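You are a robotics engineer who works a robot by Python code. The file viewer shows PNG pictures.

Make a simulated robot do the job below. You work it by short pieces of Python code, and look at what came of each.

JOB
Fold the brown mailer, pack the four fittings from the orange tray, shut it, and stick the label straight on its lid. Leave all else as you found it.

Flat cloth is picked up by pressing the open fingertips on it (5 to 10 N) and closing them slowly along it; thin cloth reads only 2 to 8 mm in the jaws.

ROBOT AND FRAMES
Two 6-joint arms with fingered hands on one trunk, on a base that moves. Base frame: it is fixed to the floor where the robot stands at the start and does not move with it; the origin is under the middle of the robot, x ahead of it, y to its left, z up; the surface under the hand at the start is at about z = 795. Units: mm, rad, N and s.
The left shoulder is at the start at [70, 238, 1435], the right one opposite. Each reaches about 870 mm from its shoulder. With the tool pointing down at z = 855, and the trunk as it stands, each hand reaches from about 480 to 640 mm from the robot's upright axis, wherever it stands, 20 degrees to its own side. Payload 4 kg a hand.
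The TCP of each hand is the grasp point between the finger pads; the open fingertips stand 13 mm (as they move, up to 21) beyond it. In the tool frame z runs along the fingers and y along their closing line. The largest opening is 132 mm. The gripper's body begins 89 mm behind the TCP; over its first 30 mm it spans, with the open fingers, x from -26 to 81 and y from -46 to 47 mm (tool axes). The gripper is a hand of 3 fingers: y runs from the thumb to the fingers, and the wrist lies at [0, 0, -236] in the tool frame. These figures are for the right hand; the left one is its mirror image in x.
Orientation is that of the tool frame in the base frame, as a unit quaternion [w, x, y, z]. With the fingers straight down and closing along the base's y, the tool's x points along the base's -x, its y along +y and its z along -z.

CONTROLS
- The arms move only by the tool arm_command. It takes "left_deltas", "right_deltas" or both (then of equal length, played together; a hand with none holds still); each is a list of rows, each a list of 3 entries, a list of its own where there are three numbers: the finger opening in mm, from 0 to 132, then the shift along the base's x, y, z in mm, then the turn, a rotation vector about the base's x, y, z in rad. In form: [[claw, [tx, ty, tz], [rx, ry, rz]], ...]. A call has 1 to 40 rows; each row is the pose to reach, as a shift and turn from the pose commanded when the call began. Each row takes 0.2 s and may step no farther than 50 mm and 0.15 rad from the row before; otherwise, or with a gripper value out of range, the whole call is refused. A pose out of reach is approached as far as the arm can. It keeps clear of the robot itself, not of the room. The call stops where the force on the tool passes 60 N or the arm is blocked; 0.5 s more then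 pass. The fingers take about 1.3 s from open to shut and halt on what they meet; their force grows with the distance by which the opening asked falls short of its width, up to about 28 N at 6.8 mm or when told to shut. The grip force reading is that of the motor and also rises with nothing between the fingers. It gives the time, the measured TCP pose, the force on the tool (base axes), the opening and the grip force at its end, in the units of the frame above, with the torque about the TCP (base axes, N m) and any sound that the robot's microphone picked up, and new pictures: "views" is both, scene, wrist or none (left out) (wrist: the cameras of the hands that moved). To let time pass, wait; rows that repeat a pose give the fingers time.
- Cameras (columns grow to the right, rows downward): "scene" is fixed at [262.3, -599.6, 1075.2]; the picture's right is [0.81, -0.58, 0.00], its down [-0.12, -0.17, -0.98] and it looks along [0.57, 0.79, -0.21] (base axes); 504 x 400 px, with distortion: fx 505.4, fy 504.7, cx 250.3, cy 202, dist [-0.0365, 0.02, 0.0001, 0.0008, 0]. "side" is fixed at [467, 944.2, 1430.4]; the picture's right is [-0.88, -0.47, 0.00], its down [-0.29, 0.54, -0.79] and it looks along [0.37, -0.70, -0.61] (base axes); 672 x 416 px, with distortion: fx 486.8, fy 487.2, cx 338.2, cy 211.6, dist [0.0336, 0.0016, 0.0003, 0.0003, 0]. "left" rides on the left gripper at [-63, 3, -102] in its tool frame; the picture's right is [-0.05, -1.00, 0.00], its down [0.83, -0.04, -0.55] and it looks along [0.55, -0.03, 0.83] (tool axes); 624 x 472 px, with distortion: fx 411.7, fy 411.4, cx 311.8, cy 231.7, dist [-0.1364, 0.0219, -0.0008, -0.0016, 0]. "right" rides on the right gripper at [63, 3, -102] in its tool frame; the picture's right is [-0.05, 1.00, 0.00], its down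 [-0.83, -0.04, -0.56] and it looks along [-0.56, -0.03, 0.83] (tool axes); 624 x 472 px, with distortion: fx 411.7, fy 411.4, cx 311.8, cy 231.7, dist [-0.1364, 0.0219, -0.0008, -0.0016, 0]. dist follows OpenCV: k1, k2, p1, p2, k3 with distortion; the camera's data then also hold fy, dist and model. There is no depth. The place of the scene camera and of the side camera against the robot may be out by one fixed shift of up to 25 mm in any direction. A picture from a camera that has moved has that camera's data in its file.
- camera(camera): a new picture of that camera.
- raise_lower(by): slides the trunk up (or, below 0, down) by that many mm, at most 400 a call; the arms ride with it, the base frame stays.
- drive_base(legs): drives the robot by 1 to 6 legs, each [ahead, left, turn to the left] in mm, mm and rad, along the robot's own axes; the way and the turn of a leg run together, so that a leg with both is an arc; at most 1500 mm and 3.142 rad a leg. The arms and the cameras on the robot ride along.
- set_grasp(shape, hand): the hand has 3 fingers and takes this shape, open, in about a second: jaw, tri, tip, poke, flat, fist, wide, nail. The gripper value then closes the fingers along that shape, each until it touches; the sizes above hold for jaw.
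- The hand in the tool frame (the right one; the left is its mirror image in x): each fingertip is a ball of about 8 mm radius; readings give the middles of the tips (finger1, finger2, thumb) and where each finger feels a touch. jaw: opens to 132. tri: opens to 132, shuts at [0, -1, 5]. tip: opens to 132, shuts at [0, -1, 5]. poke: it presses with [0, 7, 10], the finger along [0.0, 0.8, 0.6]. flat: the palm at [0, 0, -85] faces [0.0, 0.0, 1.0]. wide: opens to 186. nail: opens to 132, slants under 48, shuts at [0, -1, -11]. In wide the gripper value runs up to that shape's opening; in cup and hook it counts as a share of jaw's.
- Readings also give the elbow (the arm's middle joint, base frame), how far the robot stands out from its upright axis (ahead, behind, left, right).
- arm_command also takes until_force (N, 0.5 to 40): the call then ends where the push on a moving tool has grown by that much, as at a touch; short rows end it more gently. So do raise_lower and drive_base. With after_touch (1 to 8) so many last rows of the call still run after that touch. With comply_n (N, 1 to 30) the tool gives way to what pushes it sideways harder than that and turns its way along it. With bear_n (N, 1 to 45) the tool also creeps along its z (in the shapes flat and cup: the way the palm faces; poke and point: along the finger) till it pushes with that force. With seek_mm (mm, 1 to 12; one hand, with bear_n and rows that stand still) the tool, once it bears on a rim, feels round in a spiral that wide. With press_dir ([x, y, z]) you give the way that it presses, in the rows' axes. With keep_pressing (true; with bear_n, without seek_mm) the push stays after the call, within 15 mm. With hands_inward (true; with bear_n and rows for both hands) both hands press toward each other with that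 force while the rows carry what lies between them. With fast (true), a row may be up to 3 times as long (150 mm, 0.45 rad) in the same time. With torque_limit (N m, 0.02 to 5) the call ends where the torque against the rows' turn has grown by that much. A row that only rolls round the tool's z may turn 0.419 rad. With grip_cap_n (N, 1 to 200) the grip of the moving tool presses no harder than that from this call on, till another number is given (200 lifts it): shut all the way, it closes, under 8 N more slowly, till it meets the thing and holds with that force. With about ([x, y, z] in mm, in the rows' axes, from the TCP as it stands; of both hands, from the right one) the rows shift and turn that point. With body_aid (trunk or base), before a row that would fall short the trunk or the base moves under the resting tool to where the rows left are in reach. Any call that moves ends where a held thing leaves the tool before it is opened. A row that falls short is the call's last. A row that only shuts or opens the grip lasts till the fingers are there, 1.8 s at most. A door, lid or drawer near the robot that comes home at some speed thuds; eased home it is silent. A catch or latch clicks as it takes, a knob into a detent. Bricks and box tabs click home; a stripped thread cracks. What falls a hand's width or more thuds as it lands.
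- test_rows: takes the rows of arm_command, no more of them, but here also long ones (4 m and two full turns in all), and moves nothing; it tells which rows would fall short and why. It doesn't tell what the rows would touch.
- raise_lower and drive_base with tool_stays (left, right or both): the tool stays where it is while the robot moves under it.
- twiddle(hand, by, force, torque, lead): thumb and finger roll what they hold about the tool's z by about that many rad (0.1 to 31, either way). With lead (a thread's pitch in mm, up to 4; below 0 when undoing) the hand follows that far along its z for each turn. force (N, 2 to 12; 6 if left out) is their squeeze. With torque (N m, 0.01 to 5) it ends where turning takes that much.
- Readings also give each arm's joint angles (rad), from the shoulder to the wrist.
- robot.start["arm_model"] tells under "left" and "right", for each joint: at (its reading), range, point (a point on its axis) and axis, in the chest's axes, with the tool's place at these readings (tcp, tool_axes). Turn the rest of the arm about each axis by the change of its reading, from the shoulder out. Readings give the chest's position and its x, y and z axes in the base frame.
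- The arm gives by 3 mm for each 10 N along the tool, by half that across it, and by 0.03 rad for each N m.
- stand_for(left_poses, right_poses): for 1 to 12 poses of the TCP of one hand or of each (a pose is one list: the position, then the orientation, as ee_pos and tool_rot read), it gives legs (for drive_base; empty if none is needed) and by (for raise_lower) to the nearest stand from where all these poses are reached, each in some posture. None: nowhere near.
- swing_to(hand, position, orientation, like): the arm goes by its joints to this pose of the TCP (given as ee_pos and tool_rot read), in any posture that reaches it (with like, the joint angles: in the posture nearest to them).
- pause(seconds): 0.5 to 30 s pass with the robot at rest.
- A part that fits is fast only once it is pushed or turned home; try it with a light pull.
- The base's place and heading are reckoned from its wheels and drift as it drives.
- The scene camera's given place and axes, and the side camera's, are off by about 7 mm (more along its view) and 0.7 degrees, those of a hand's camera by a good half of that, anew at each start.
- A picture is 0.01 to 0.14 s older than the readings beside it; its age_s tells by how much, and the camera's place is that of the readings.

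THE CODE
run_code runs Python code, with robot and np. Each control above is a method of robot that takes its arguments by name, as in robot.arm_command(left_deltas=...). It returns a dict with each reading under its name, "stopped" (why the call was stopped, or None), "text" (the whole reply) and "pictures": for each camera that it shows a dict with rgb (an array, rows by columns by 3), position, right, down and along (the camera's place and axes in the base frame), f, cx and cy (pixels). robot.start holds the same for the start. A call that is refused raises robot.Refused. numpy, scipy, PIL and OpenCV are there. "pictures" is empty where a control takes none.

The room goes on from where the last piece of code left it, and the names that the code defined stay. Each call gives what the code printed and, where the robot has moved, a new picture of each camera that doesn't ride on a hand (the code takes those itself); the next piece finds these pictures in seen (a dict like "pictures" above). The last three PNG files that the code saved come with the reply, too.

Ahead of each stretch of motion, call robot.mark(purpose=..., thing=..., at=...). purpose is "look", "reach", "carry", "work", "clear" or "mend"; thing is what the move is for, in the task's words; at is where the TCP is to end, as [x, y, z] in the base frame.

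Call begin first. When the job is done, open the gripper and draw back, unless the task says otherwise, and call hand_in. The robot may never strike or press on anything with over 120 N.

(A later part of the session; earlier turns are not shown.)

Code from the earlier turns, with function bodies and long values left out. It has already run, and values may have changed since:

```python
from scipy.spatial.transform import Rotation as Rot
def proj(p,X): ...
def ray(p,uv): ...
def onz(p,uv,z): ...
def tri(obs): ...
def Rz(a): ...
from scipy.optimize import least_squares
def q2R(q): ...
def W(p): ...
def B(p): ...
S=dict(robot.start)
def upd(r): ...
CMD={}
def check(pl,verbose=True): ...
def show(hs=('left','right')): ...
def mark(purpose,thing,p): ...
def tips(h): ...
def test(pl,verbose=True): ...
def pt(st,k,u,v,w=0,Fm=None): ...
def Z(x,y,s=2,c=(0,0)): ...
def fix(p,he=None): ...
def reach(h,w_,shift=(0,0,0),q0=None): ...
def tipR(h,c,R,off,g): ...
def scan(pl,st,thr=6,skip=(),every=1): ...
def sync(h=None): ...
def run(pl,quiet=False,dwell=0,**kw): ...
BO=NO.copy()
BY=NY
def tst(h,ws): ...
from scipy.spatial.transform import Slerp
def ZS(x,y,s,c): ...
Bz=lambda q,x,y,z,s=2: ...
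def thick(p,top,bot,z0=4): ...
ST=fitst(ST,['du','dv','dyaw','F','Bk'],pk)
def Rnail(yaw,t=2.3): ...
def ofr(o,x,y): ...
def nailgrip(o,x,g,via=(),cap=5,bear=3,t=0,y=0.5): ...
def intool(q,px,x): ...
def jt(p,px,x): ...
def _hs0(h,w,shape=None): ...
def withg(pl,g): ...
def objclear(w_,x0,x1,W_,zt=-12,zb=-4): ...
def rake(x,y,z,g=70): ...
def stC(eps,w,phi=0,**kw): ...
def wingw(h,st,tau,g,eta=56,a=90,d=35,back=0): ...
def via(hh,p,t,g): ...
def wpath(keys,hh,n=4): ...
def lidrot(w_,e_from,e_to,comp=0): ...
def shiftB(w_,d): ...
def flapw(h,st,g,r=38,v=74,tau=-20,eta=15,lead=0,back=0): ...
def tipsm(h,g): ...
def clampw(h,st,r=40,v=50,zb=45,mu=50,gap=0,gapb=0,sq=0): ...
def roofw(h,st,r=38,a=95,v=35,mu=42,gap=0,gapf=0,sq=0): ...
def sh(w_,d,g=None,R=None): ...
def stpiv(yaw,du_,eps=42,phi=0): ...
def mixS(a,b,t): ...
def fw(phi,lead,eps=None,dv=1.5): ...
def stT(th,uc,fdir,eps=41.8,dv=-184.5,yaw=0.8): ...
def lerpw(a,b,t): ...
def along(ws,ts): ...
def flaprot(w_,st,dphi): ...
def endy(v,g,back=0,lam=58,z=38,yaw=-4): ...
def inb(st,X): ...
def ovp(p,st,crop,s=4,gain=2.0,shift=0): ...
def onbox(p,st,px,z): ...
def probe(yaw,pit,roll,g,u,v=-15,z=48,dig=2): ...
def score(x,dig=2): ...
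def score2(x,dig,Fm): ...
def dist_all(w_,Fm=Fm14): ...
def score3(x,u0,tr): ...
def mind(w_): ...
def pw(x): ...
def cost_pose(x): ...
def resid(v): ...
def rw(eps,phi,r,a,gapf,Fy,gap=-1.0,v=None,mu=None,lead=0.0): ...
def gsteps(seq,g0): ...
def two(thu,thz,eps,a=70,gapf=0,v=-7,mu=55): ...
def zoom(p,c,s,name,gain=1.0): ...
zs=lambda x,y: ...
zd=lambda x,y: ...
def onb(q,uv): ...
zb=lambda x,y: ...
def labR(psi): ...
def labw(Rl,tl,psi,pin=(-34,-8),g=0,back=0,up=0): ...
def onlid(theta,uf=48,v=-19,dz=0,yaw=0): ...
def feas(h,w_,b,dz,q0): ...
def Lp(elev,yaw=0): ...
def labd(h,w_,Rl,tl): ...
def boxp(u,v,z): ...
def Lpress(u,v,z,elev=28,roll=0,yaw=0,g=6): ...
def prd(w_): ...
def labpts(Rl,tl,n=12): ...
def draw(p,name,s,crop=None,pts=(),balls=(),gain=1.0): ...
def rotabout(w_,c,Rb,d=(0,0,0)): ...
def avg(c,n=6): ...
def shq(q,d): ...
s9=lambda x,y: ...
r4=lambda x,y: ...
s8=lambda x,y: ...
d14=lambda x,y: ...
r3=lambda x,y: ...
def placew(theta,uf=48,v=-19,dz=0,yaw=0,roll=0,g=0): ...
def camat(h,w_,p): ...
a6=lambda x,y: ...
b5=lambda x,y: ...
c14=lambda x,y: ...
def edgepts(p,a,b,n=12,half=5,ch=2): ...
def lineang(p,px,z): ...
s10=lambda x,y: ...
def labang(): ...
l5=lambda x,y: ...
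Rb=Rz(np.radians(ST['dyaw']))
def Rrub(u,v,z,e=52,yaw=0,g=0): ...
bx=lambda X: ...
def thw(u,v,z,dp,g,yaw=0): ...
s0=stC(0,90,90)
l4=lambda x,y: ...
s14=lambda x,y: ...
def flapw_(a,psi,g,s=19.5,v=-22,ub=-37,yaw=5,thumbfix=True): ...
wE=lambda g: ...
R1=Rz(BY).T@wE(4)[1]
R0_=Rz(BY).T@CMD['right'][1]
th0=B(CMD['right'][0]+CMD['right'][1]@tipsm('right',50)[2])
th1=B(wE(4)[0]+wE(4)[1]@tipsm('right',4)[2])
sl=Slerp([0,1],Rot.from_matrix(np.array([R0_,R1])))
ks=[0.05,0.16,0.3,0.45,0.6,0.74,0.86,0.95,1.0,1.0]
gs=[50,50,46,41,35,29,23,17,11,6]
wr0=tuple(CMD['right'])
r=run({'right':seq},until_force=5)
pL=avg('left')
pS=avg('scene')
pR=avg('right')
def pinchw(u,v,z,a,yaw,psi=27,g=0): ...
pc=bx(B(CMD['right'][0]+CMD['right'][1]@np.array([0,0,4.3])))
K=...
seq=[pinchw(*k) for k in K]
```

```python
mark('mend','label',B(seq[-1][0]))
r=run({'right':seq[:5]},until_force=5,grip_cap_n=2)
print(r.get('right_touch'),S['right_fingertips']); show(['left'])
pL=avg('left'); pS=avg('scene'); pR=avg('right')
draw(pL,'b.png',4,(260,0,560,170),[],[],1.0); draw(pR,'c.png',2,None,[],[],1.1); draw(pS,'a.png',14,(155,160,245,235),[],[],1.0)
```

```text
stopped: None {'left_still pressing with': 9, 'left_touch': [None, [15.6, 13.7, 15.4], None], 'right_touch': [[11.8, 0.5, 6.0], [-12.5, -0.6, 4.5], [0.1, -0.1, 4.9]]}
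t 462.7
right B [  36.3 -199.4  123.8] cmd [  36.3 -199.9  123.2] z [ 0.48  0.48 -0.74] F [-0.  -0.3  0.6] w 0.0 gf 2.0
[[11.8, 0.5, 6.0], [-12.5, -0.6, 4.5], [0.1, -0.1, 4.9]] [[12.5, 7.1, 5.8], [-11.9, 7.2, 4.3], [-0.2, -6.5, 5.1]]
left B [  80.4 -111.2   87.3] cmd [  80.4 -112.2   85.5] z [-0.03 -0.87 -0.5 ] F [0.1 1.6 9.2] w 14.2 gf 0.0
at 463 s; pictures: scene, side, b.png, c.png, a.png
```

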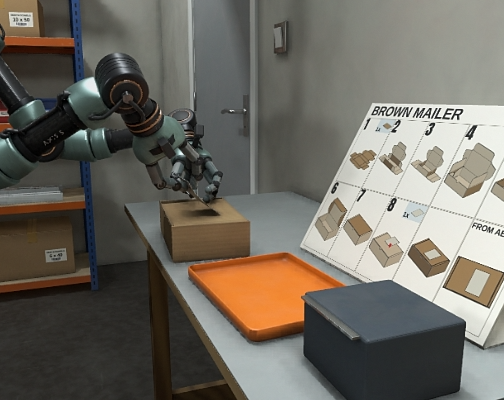

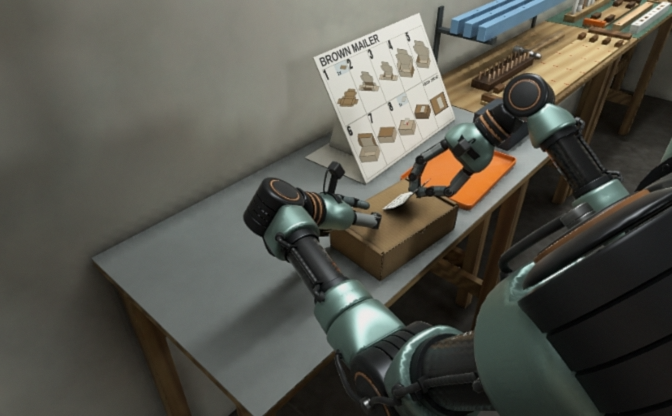

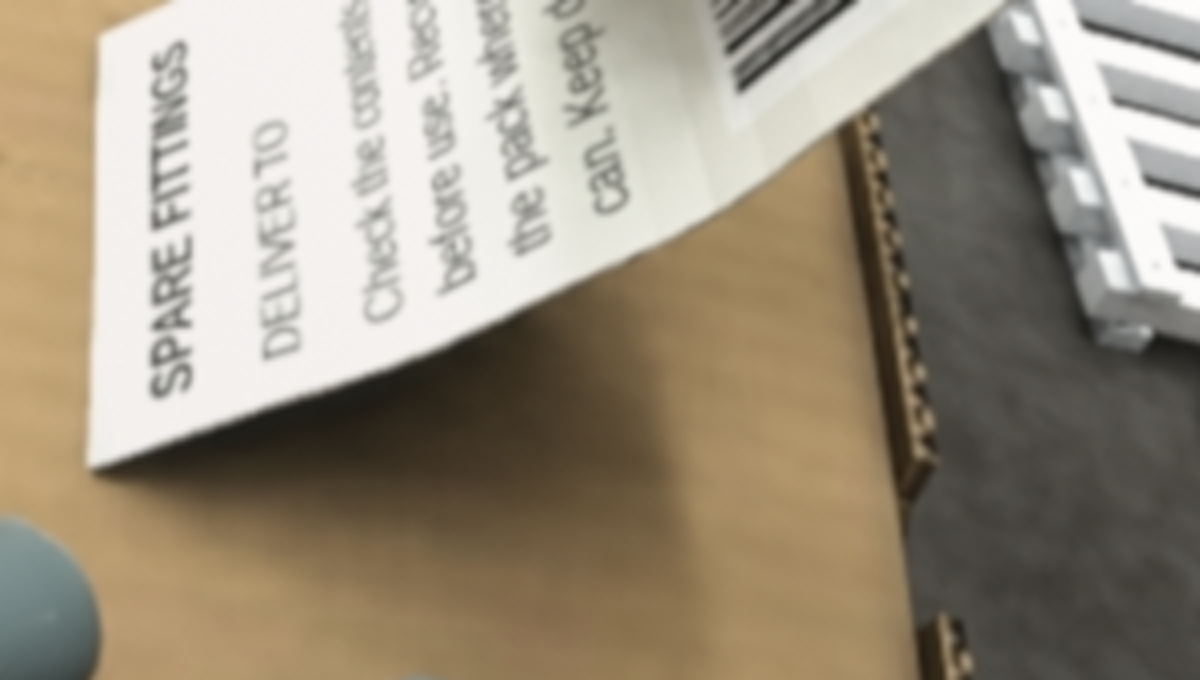

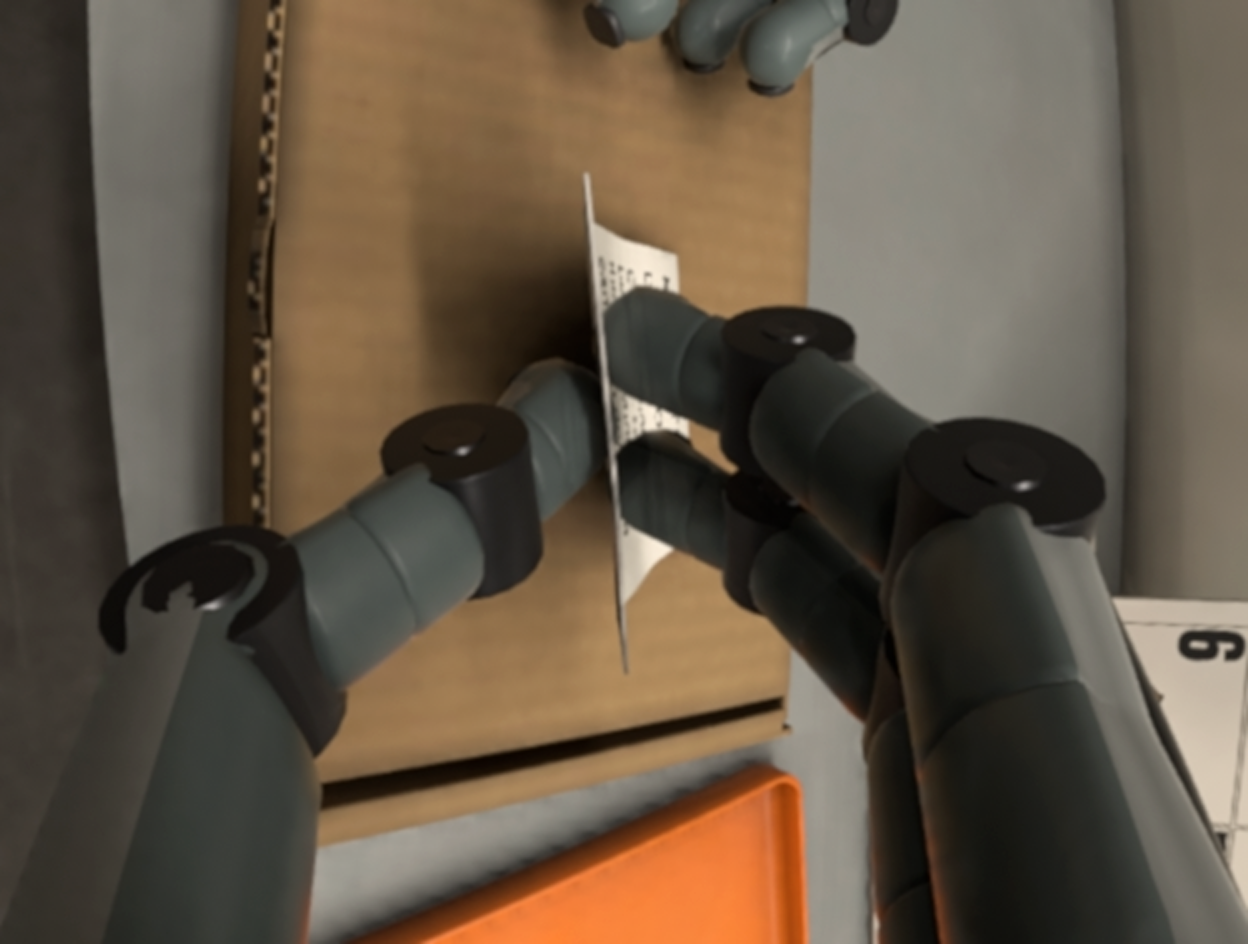

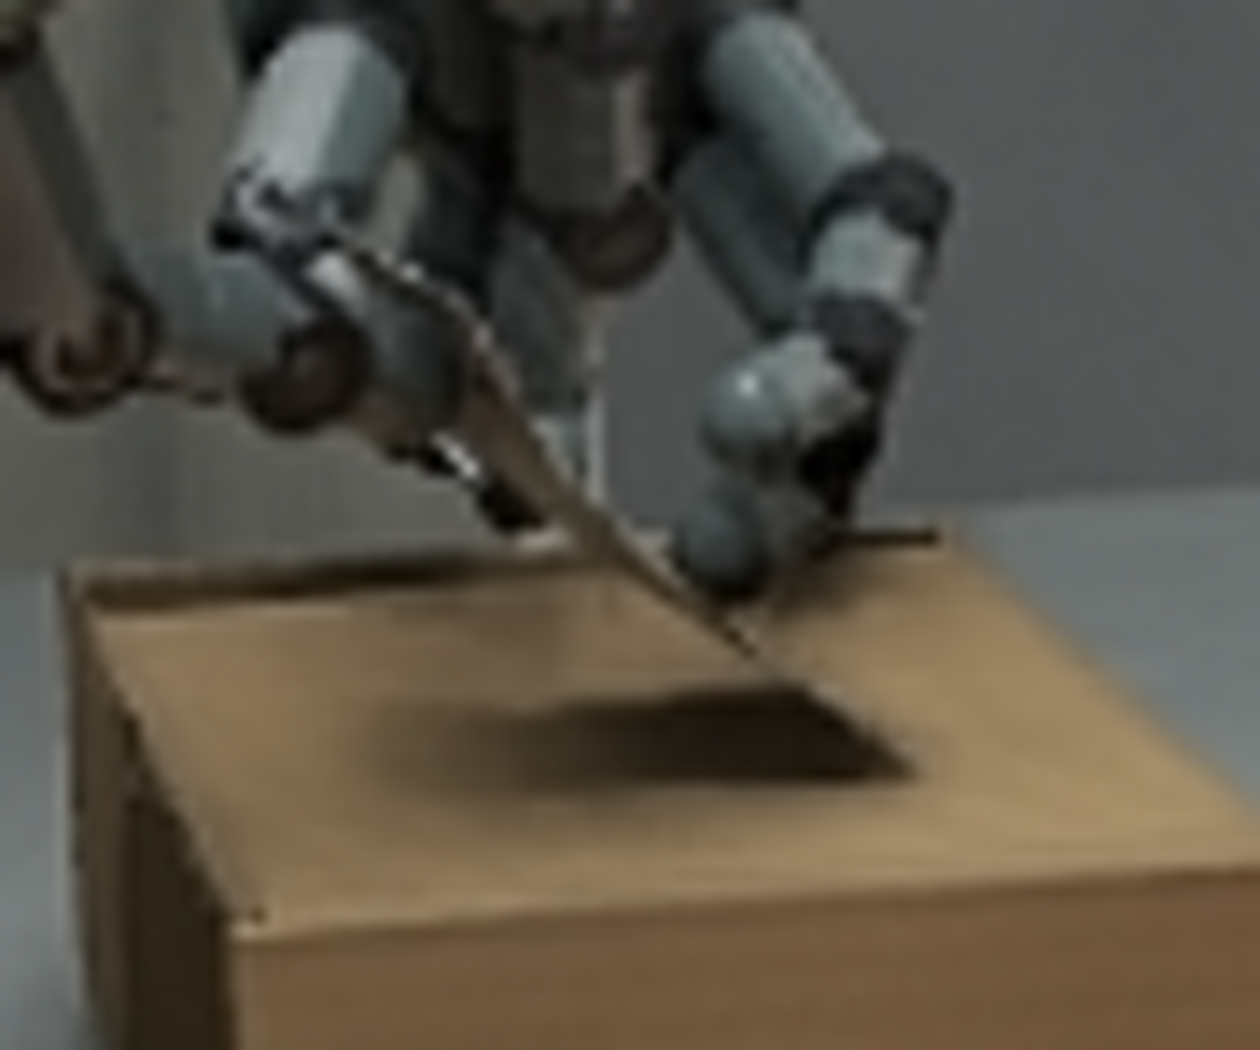

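```python
print('far edge now',lineang(pL,edgepts(pL,Z(570,25),Z(564,225),14,3),64.5),'hinge',lineang(pL,edgepts(pL,Z(413,10),Z(313,272),16,3),64.5))
K=[(-29,-21.8,123,54.5,4.8),(-26,-21,128,52,4),(-20,-19.7,132,49.5,2.7),(-13,-18.3,133.5,48,1.2),(-7.5,-17.3,132.5,48.5,0.1),(-5.5,-17,129.5,50,-0.2),(-6,-17,126,52,-0.2),(-7.3,-17,122.5,54.3,-0.2),(-8.5,-17,120,56,-0.2)]
seq=[pinchw(*k) for k in K]; check({'right':seq})
mark('carry','label',B(seq[-1][0]))
r=run({'right':seq},dwell=1,grip_cap_n=1.3)
print(r.get('right_touch'),S['right_fingertips'],bx(B(np.array(S['right_ee_pos'])+q2R(S['right_tool_rot'])@np.array([0,0,4.3]))))
pL=avg('left'); pS=avg('scene'); pR=avg('right')
draw(pL,'b.png',4,(150,0,450,170),[boxp(47,14,64.7),boxp(47,-52,64.7)],[],1.0); draw(pR,'c.png',2,None,[],[],1.1); draw(pS,'a.png',14,(165,160,255,235),[],[],1.0)
```

```text
far edge now (array([ 28.6, -14.6]), np.float64(6.87), np.float64(0.1)) hinge (array([67.8, -0.9]), np.float64(-0.02), np.float64(0.03))
right rows 9 min margin 0.25 at 5, err 0.0, max dq 0.05 q [ 0.33 -0.15  0.    1.78  0.41 -1.6  -0.17]
stopped: None {'left_still pressing with': 9, 'left_touch': [None, [15.8, 13.8, 13.8], None], 'right_touch': [[11.0, -0.4, 6.2], [-12.2, 1.0, 5.1], [-0.3, 0.4, 5.3]]}
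t 464.7
right B [  56.8 -195.8  122. ] cmd [  57.3 -195.6  123.2] z [ 0.52  0.43 -0.74] F [ 0.6 -0.  -0.3] w 0.0 gf 0.9
[[11.0, -0.4, 6.2], [-12.2, 1.0, 5.1], [-0.3, 0.4, 5.3]] [[12.5, 7.1, 5.8], [-12.3, 7.6, 5.7], [-0.2, -6.5, 5.1]] [ -9.  -17.2 118.8]
at 465 s; pictures: scene, side, b.png, c.png, a.png
```

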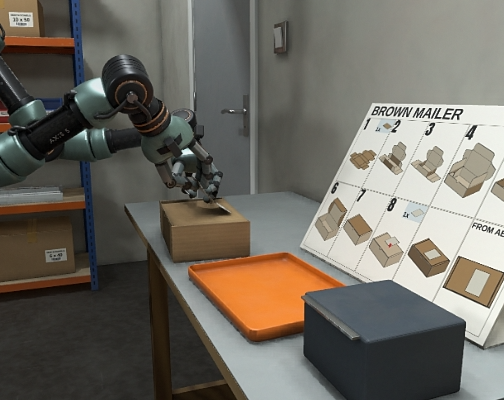

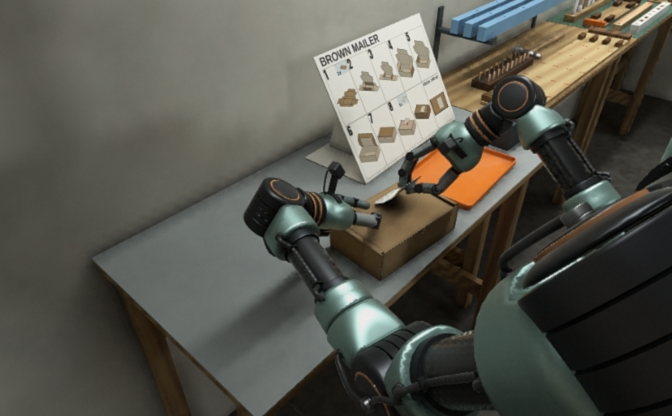

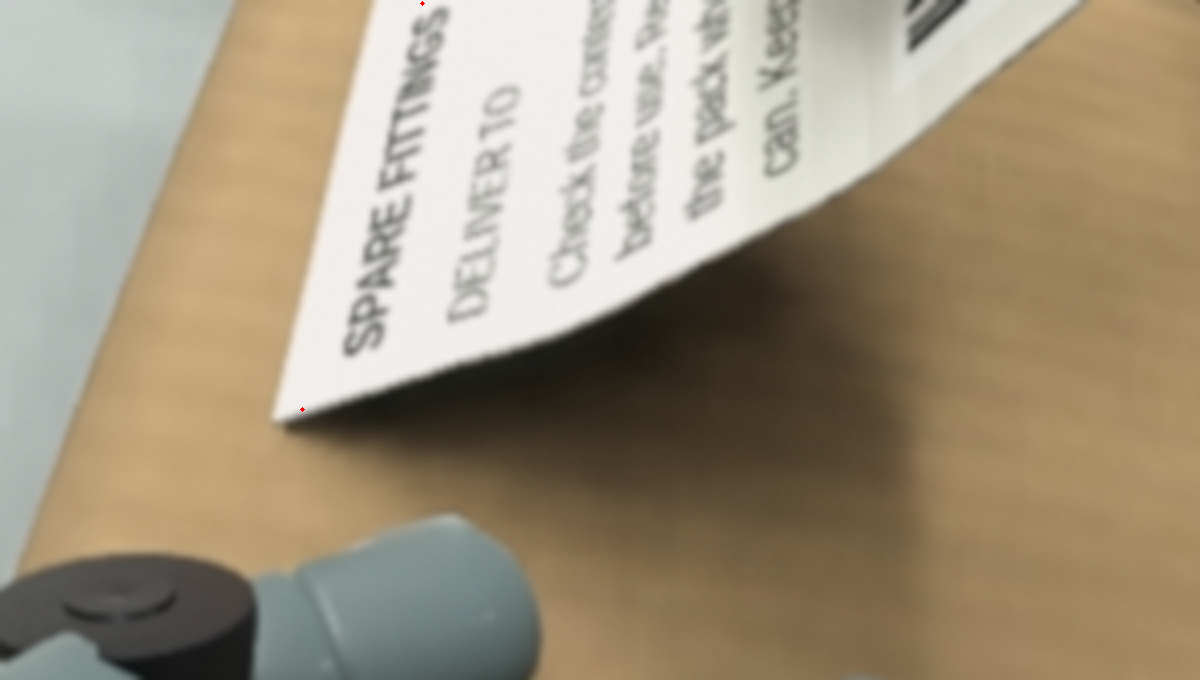

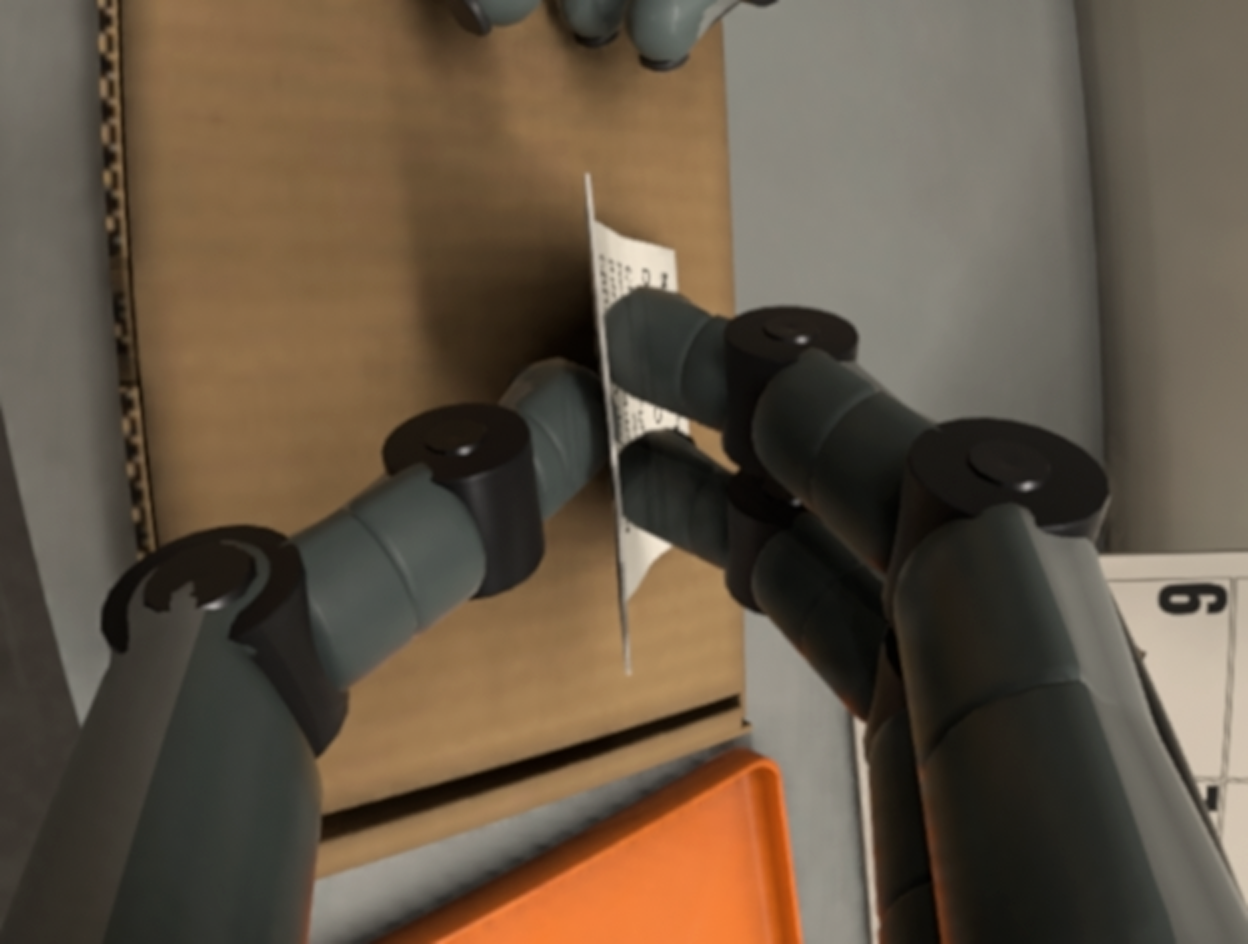

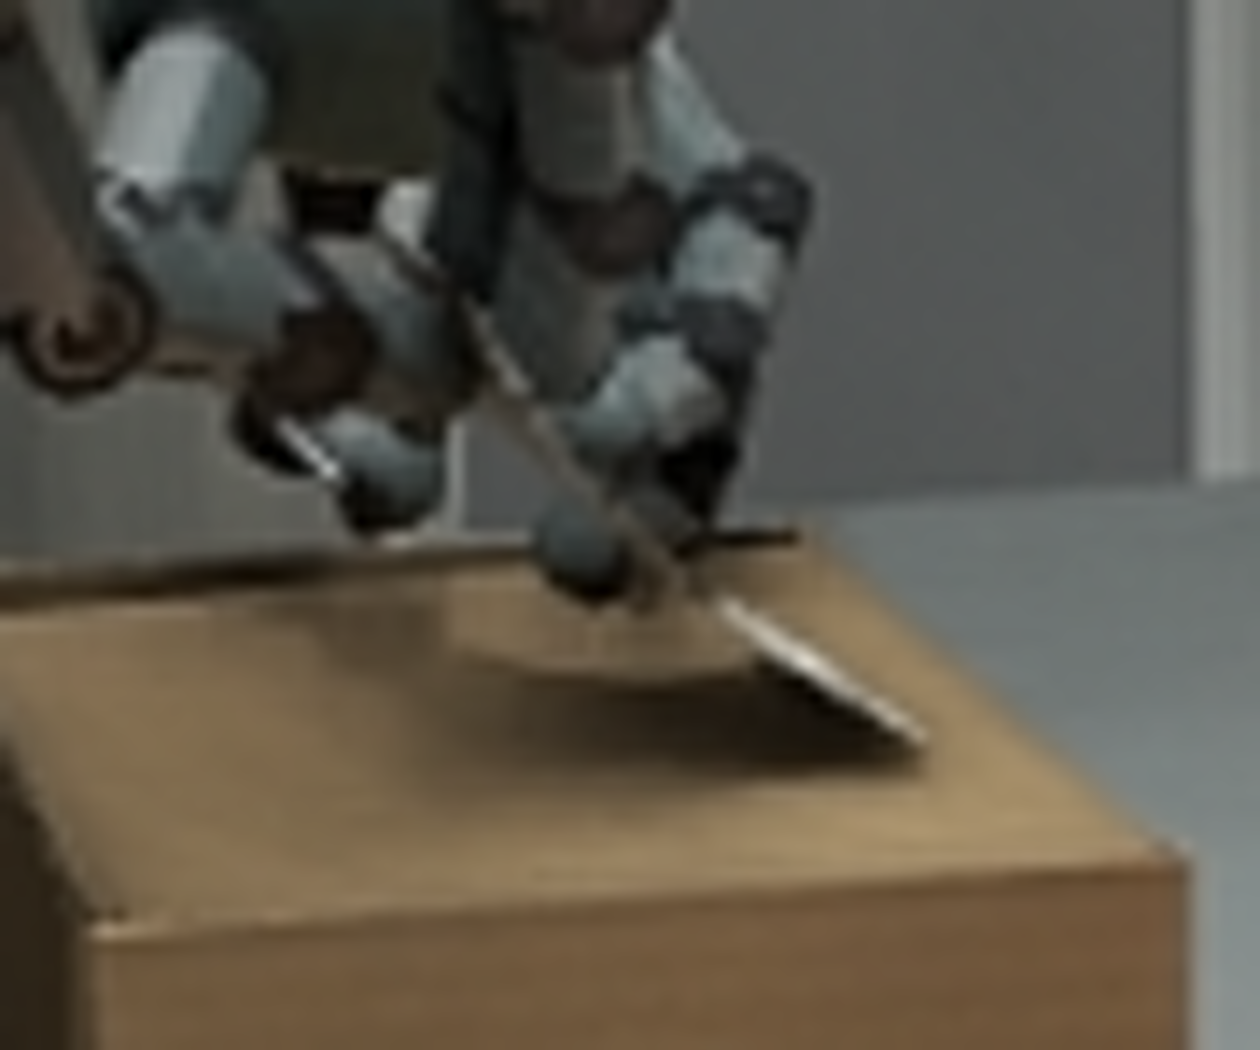

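```python
l4=lambda x,y:np.array(ZS(x,y,4,(150,0))); s14=lambda x,y:np.array(ZS(x,y,14,(165,160)))
eF=edgepts(pL,l4(370,15),l4(277,405),14,3)
print('far edge',lineang(pL,eF,64.8),'hinge',lineang(pL,edgepts(pL,l4(230,10),l4(25,555),16,3),64.5))
qL=fix(pL); qR=fix(pR)
print('FL',[bx(B(onz(qL,l4(272,421),BO[2]+z))).tolist() for z in (64.8,66)],'top pt',[bx(B(onz(qL,l4(373,2),BO[2]+z))).tolist() for z in (64.8,66.5,68)])
X,e=tri([(qL,l4(272,421)),(qR,Z(673,248))]); print(bx(B(X)),e)
Xc=pt(s0,'oR',67.7,-172.2,-1.5); dS=least_squares(lambda d:np.r_[np.ravel(proj(shq(fix(pS),(d[0],0,d[1])),W(Xc)))-s14(1187,862)],[0,0.]).x; print(dS)
qS2=shq(fix(pS),(dS[0],0,dS[1])); d=ray(qS2,s14(928,743))
for v in (-50,-52,-54):
    ts=np.linspace(800,1000,2001); Xs=np.array([bx(B(qS2['position']+t*d)) for t in ts[::5]]); print(Xs[np.argmin(abs(Xs[:,1]-v))])
```

```text
far edge (array([ 50.9, -15. ]), np.float64(2.6), np.float64(0.03)) hinge (array([67.8, -1.2]), np.float64(-0.03), np.float64(0.04))
FL [[49.4, 16.2, 64.8], [49.1, 17.2, 66.0]] top pt [[52.4, -50.5, 64.8], [52.0, -48.0, 66.5], [51.6, -45.8, 68.0]]
[47.2 18.  64.4] [2.6543712278215588, 2.654371227821426]
[5.30691792 0.13103106]
[ 49.5 -50.   67.6]
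[ 49.1 -51.9  68.1]
[ 48.6 -53.8  68.5]
at 465 s; pictures: none, as the robot has not moved
```

```python
K=[(-9.3,-16.6,117,57.3,-0.6),(-10.7,-16.2,112.5,59,-1.0),(-12.5,-16,106,61,-1.1),(-14.3,-16,100,63,-1.1),(-15.5,-16,96.5,64,-1.1)]
seq=[pinchw(*k) for k in K]; check({'right':seq})
mark('carry','label',B(seq[-1][0]))
r=run({'right':seq},dwell=1)
print(r.get('right_touch'),S['right_fingertips'],bx(B(np.array(S['right_ee_pos'])+q2R(S['right_tool_rot'])@np.array([0,0,4.3]))))
pL=avg('left'); pS=avg('scene'); pR=avg('right')
draw(pL,'b.png',4,(150,0,450,170),[boxp(48,14,64.7),boxp(48,-52,64.7)],[],1.0); draw(pR,'c.png',2,None,[],[],1.1); draw(pS,'a.png',14,(165,160,255,235),[],[],1.0)
```

```text
right rows 5 min margin 0.25 at 1, err 0.0, max dq 0.03 q [ 0.36 -0.15  0.    1.69  0.38 -1.67 -0.11]
stopped: None {'left_still pressing with': 9, 'left_touch': [None, [15.4, 14.0, 15.5], None], 'right_touch': [[11.8, -0.2, 6.6], [-12.1, 0.5, 4.6], [-0.8, 0.4, 5.1]]}
t 466.0
right B [  50.3 -194.4  100.3] cmd [  50.8 -194.3   99.9] z [ 0.41  0.43 -0.8 ] F [ 0.3 -0.2  0.4] w 0.0 gf 1.0
[[11.8, -0.2, 6.6], [-12.1, 0.5, 4.6], [-0.8, 0.4, 5.1]] [[12.5, 7.1, 5.8], [-12.3, 7.6, 5.7], [-0.2, -6.5, 5.1]] [-16.  -16.1  96.9]
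at 466 s; pictures: scene, side, b.png, c.png, a.png
```

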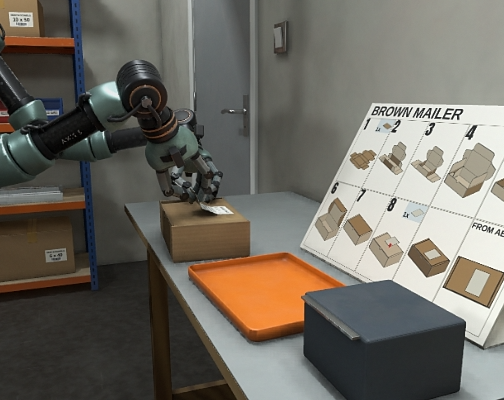

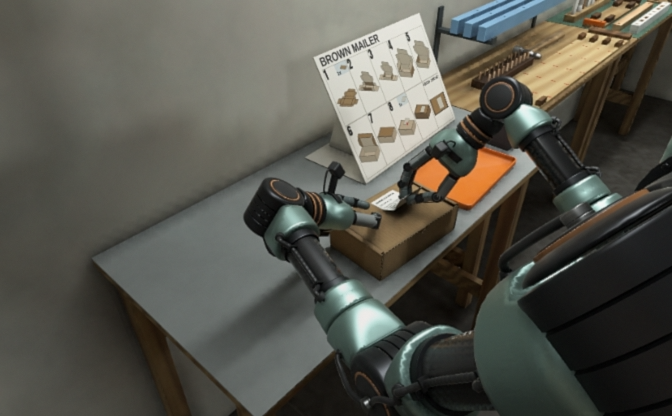

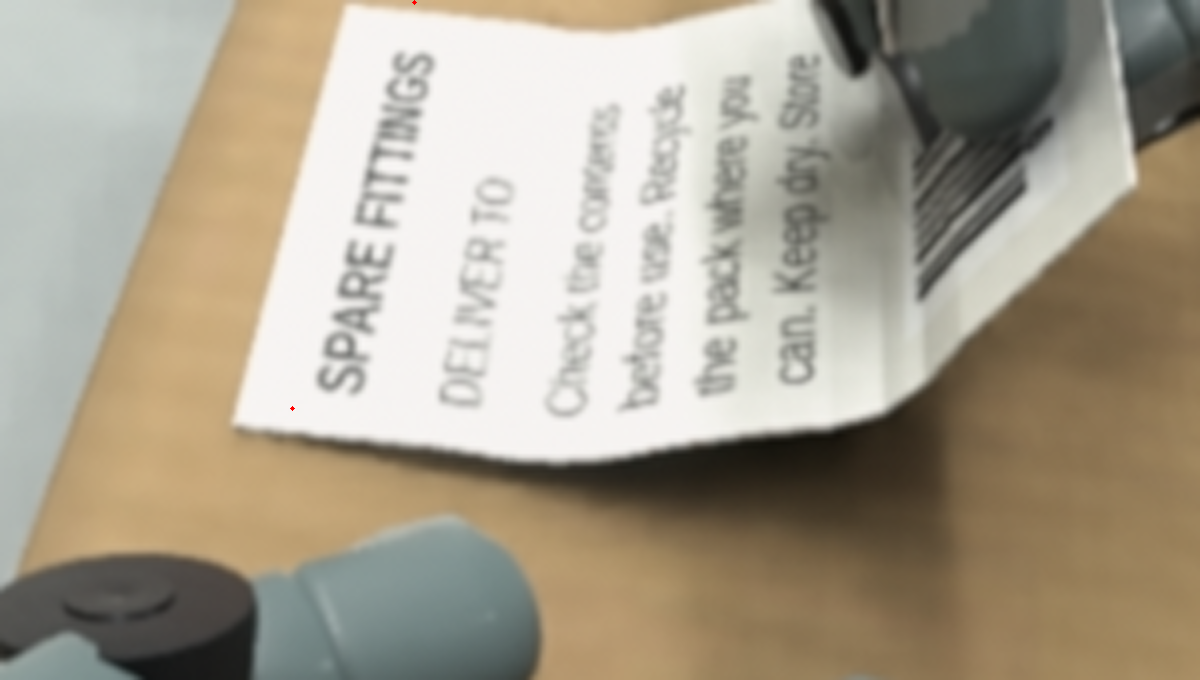

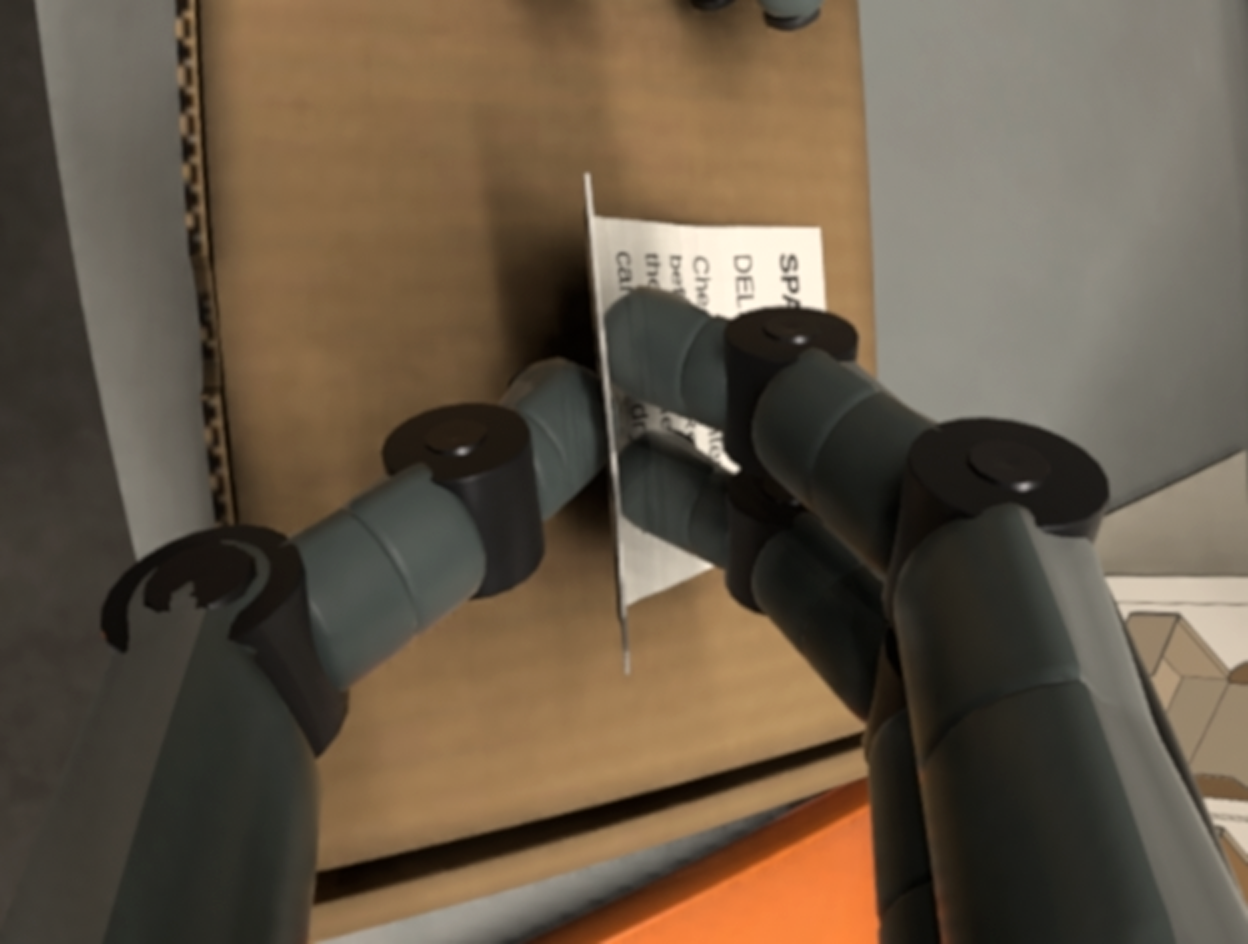

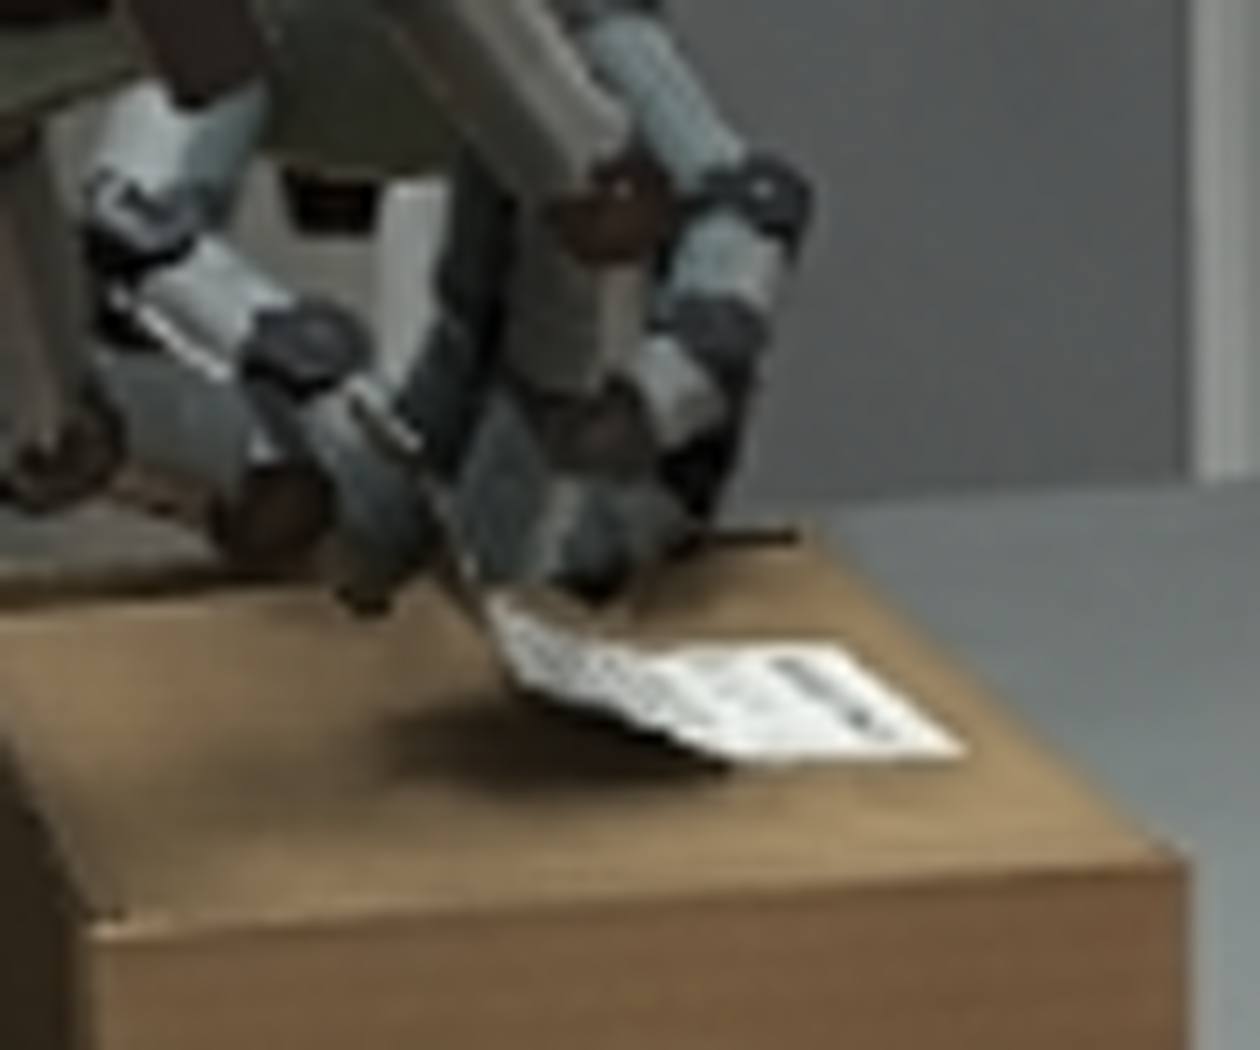

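```python
import inspect
pL=avg('left'); pR=avg('right')
draw(pL,'l.png',4,(150,0,330,170)); draw(pL,'l0.png',1.5); draw(pR,'r0.png',1.5)
l4=lambda x,y: ZS(x,y,4,(150,0))
for z in (64.7,66,68):
    print(z,'far',lineang(pL,edgepts(pL,l4(340,25),l4(238,405),14,3),z))
print('hinge',lineang(pL,edgepts(pL,l4(230,10),l4(25,555),14,3),65))
show(['left','right'])
```

```text
64.7 far (array([ 54.2, -13.4]), np.float64(2.05), np.float64(0.02))
66 far (array([ 53.8, -11.9]), np.float64(2.05), np.float64(0.02))
68 far (array([53.3, -9.6]), np.float64(2.05), np.float64(0.02))
hinge (array([67.6, -0.7]), np.float64(-0.01), np.float64(0.03))
left B [  80.7 -111.6   87. ] cmd [  80.7 -112.3   85.3] z [-0.03 -0.87 -0.5 ] F [-0.4  0.6  8.9] w 14.7 gf 0.1
right B [  50.3 -194.4  100.3] cmd [  50.3 -194.4  100.3] z [ 0.41  0.43 -0.8 ] F [ 0.3 -0.2  0.4] w 0.0 gf 1.0
at 466 s; pictures: l.png, l0.png, r0.png
```

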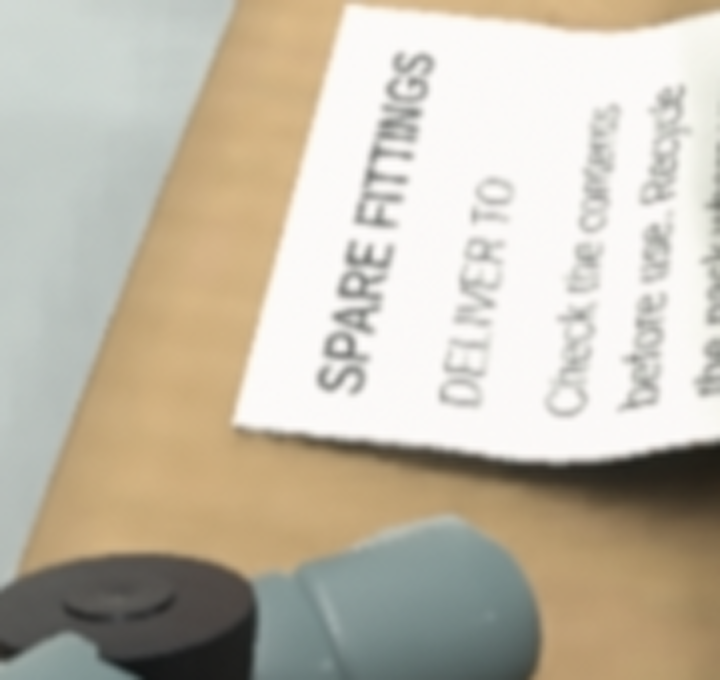

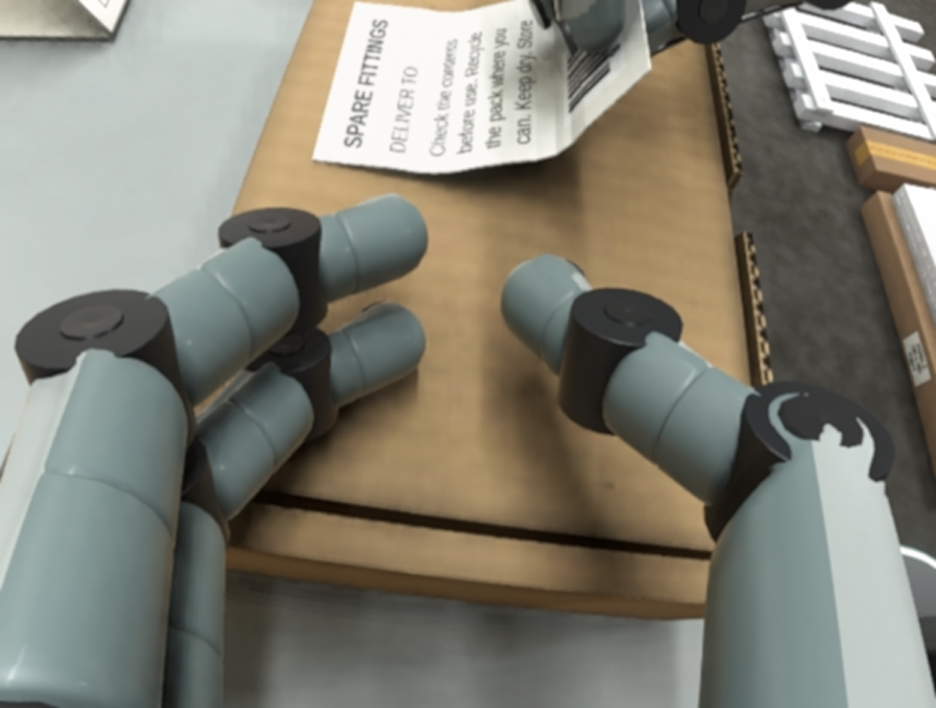

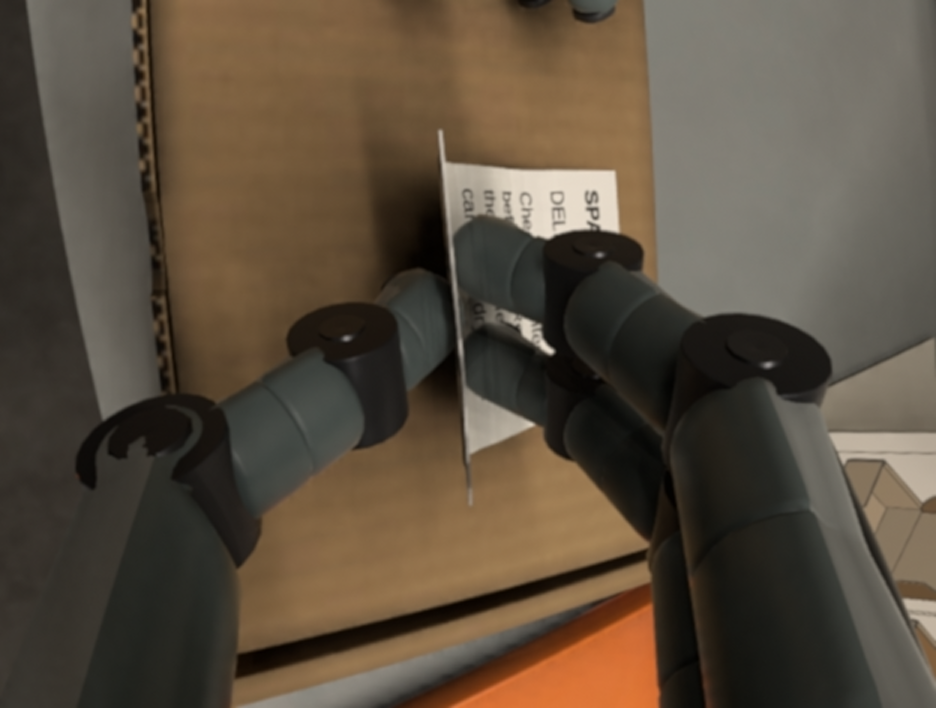

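```python
r15=lambda x,y: ZS(x,y,1.5,(0,0))
print('R far',lineang(pR,edgepts(pR,r15(615.5,178),r15(618.5,228),8,3),64.7))
print('R hinge',lineang(pR,edgepts(pR,r15(644,20),r15(656,265),12,3),65))
print('R leftedge',lineang(pR,edgepts(pR,r15(530,170),r15(605,171),8,3),65))
pS=avg('scene'); pD=avg('side')
def cropat(p,X,w,h):
    uv=np.ravel(proj(fix(p),W(X))); return (int(uv[0]-w/2),int(uv[1]-h/2),int(uv[0]+w/2),int(uv[1]+h/2))
cS=cropat(pS,boxp(10,-15,75),130,90); cD=cropat(pD,boxp(10,-15,75),110,80); print(cS,cD)
draw(pS,'s.png',7,cS); draw(pD,'d.png',8,cD); draw(pR,'r.png',4,(270,70,460,350),gain=1.3)
```

```text
R far (array([50.1,  8.3]), np.float64(1.15), np.float64(0.04))
R hinge (array([63.7, 26.1]), np.float64(-0.23), np.float64(0.05))
R leftedge (array([33.8, 17.2]), np.float64(1.07), np.float64(0.04))
(143, 160, 273, 250) (340, 161, 450, 241)
at 466 s; pictures: s.png, d.png, r.png
```

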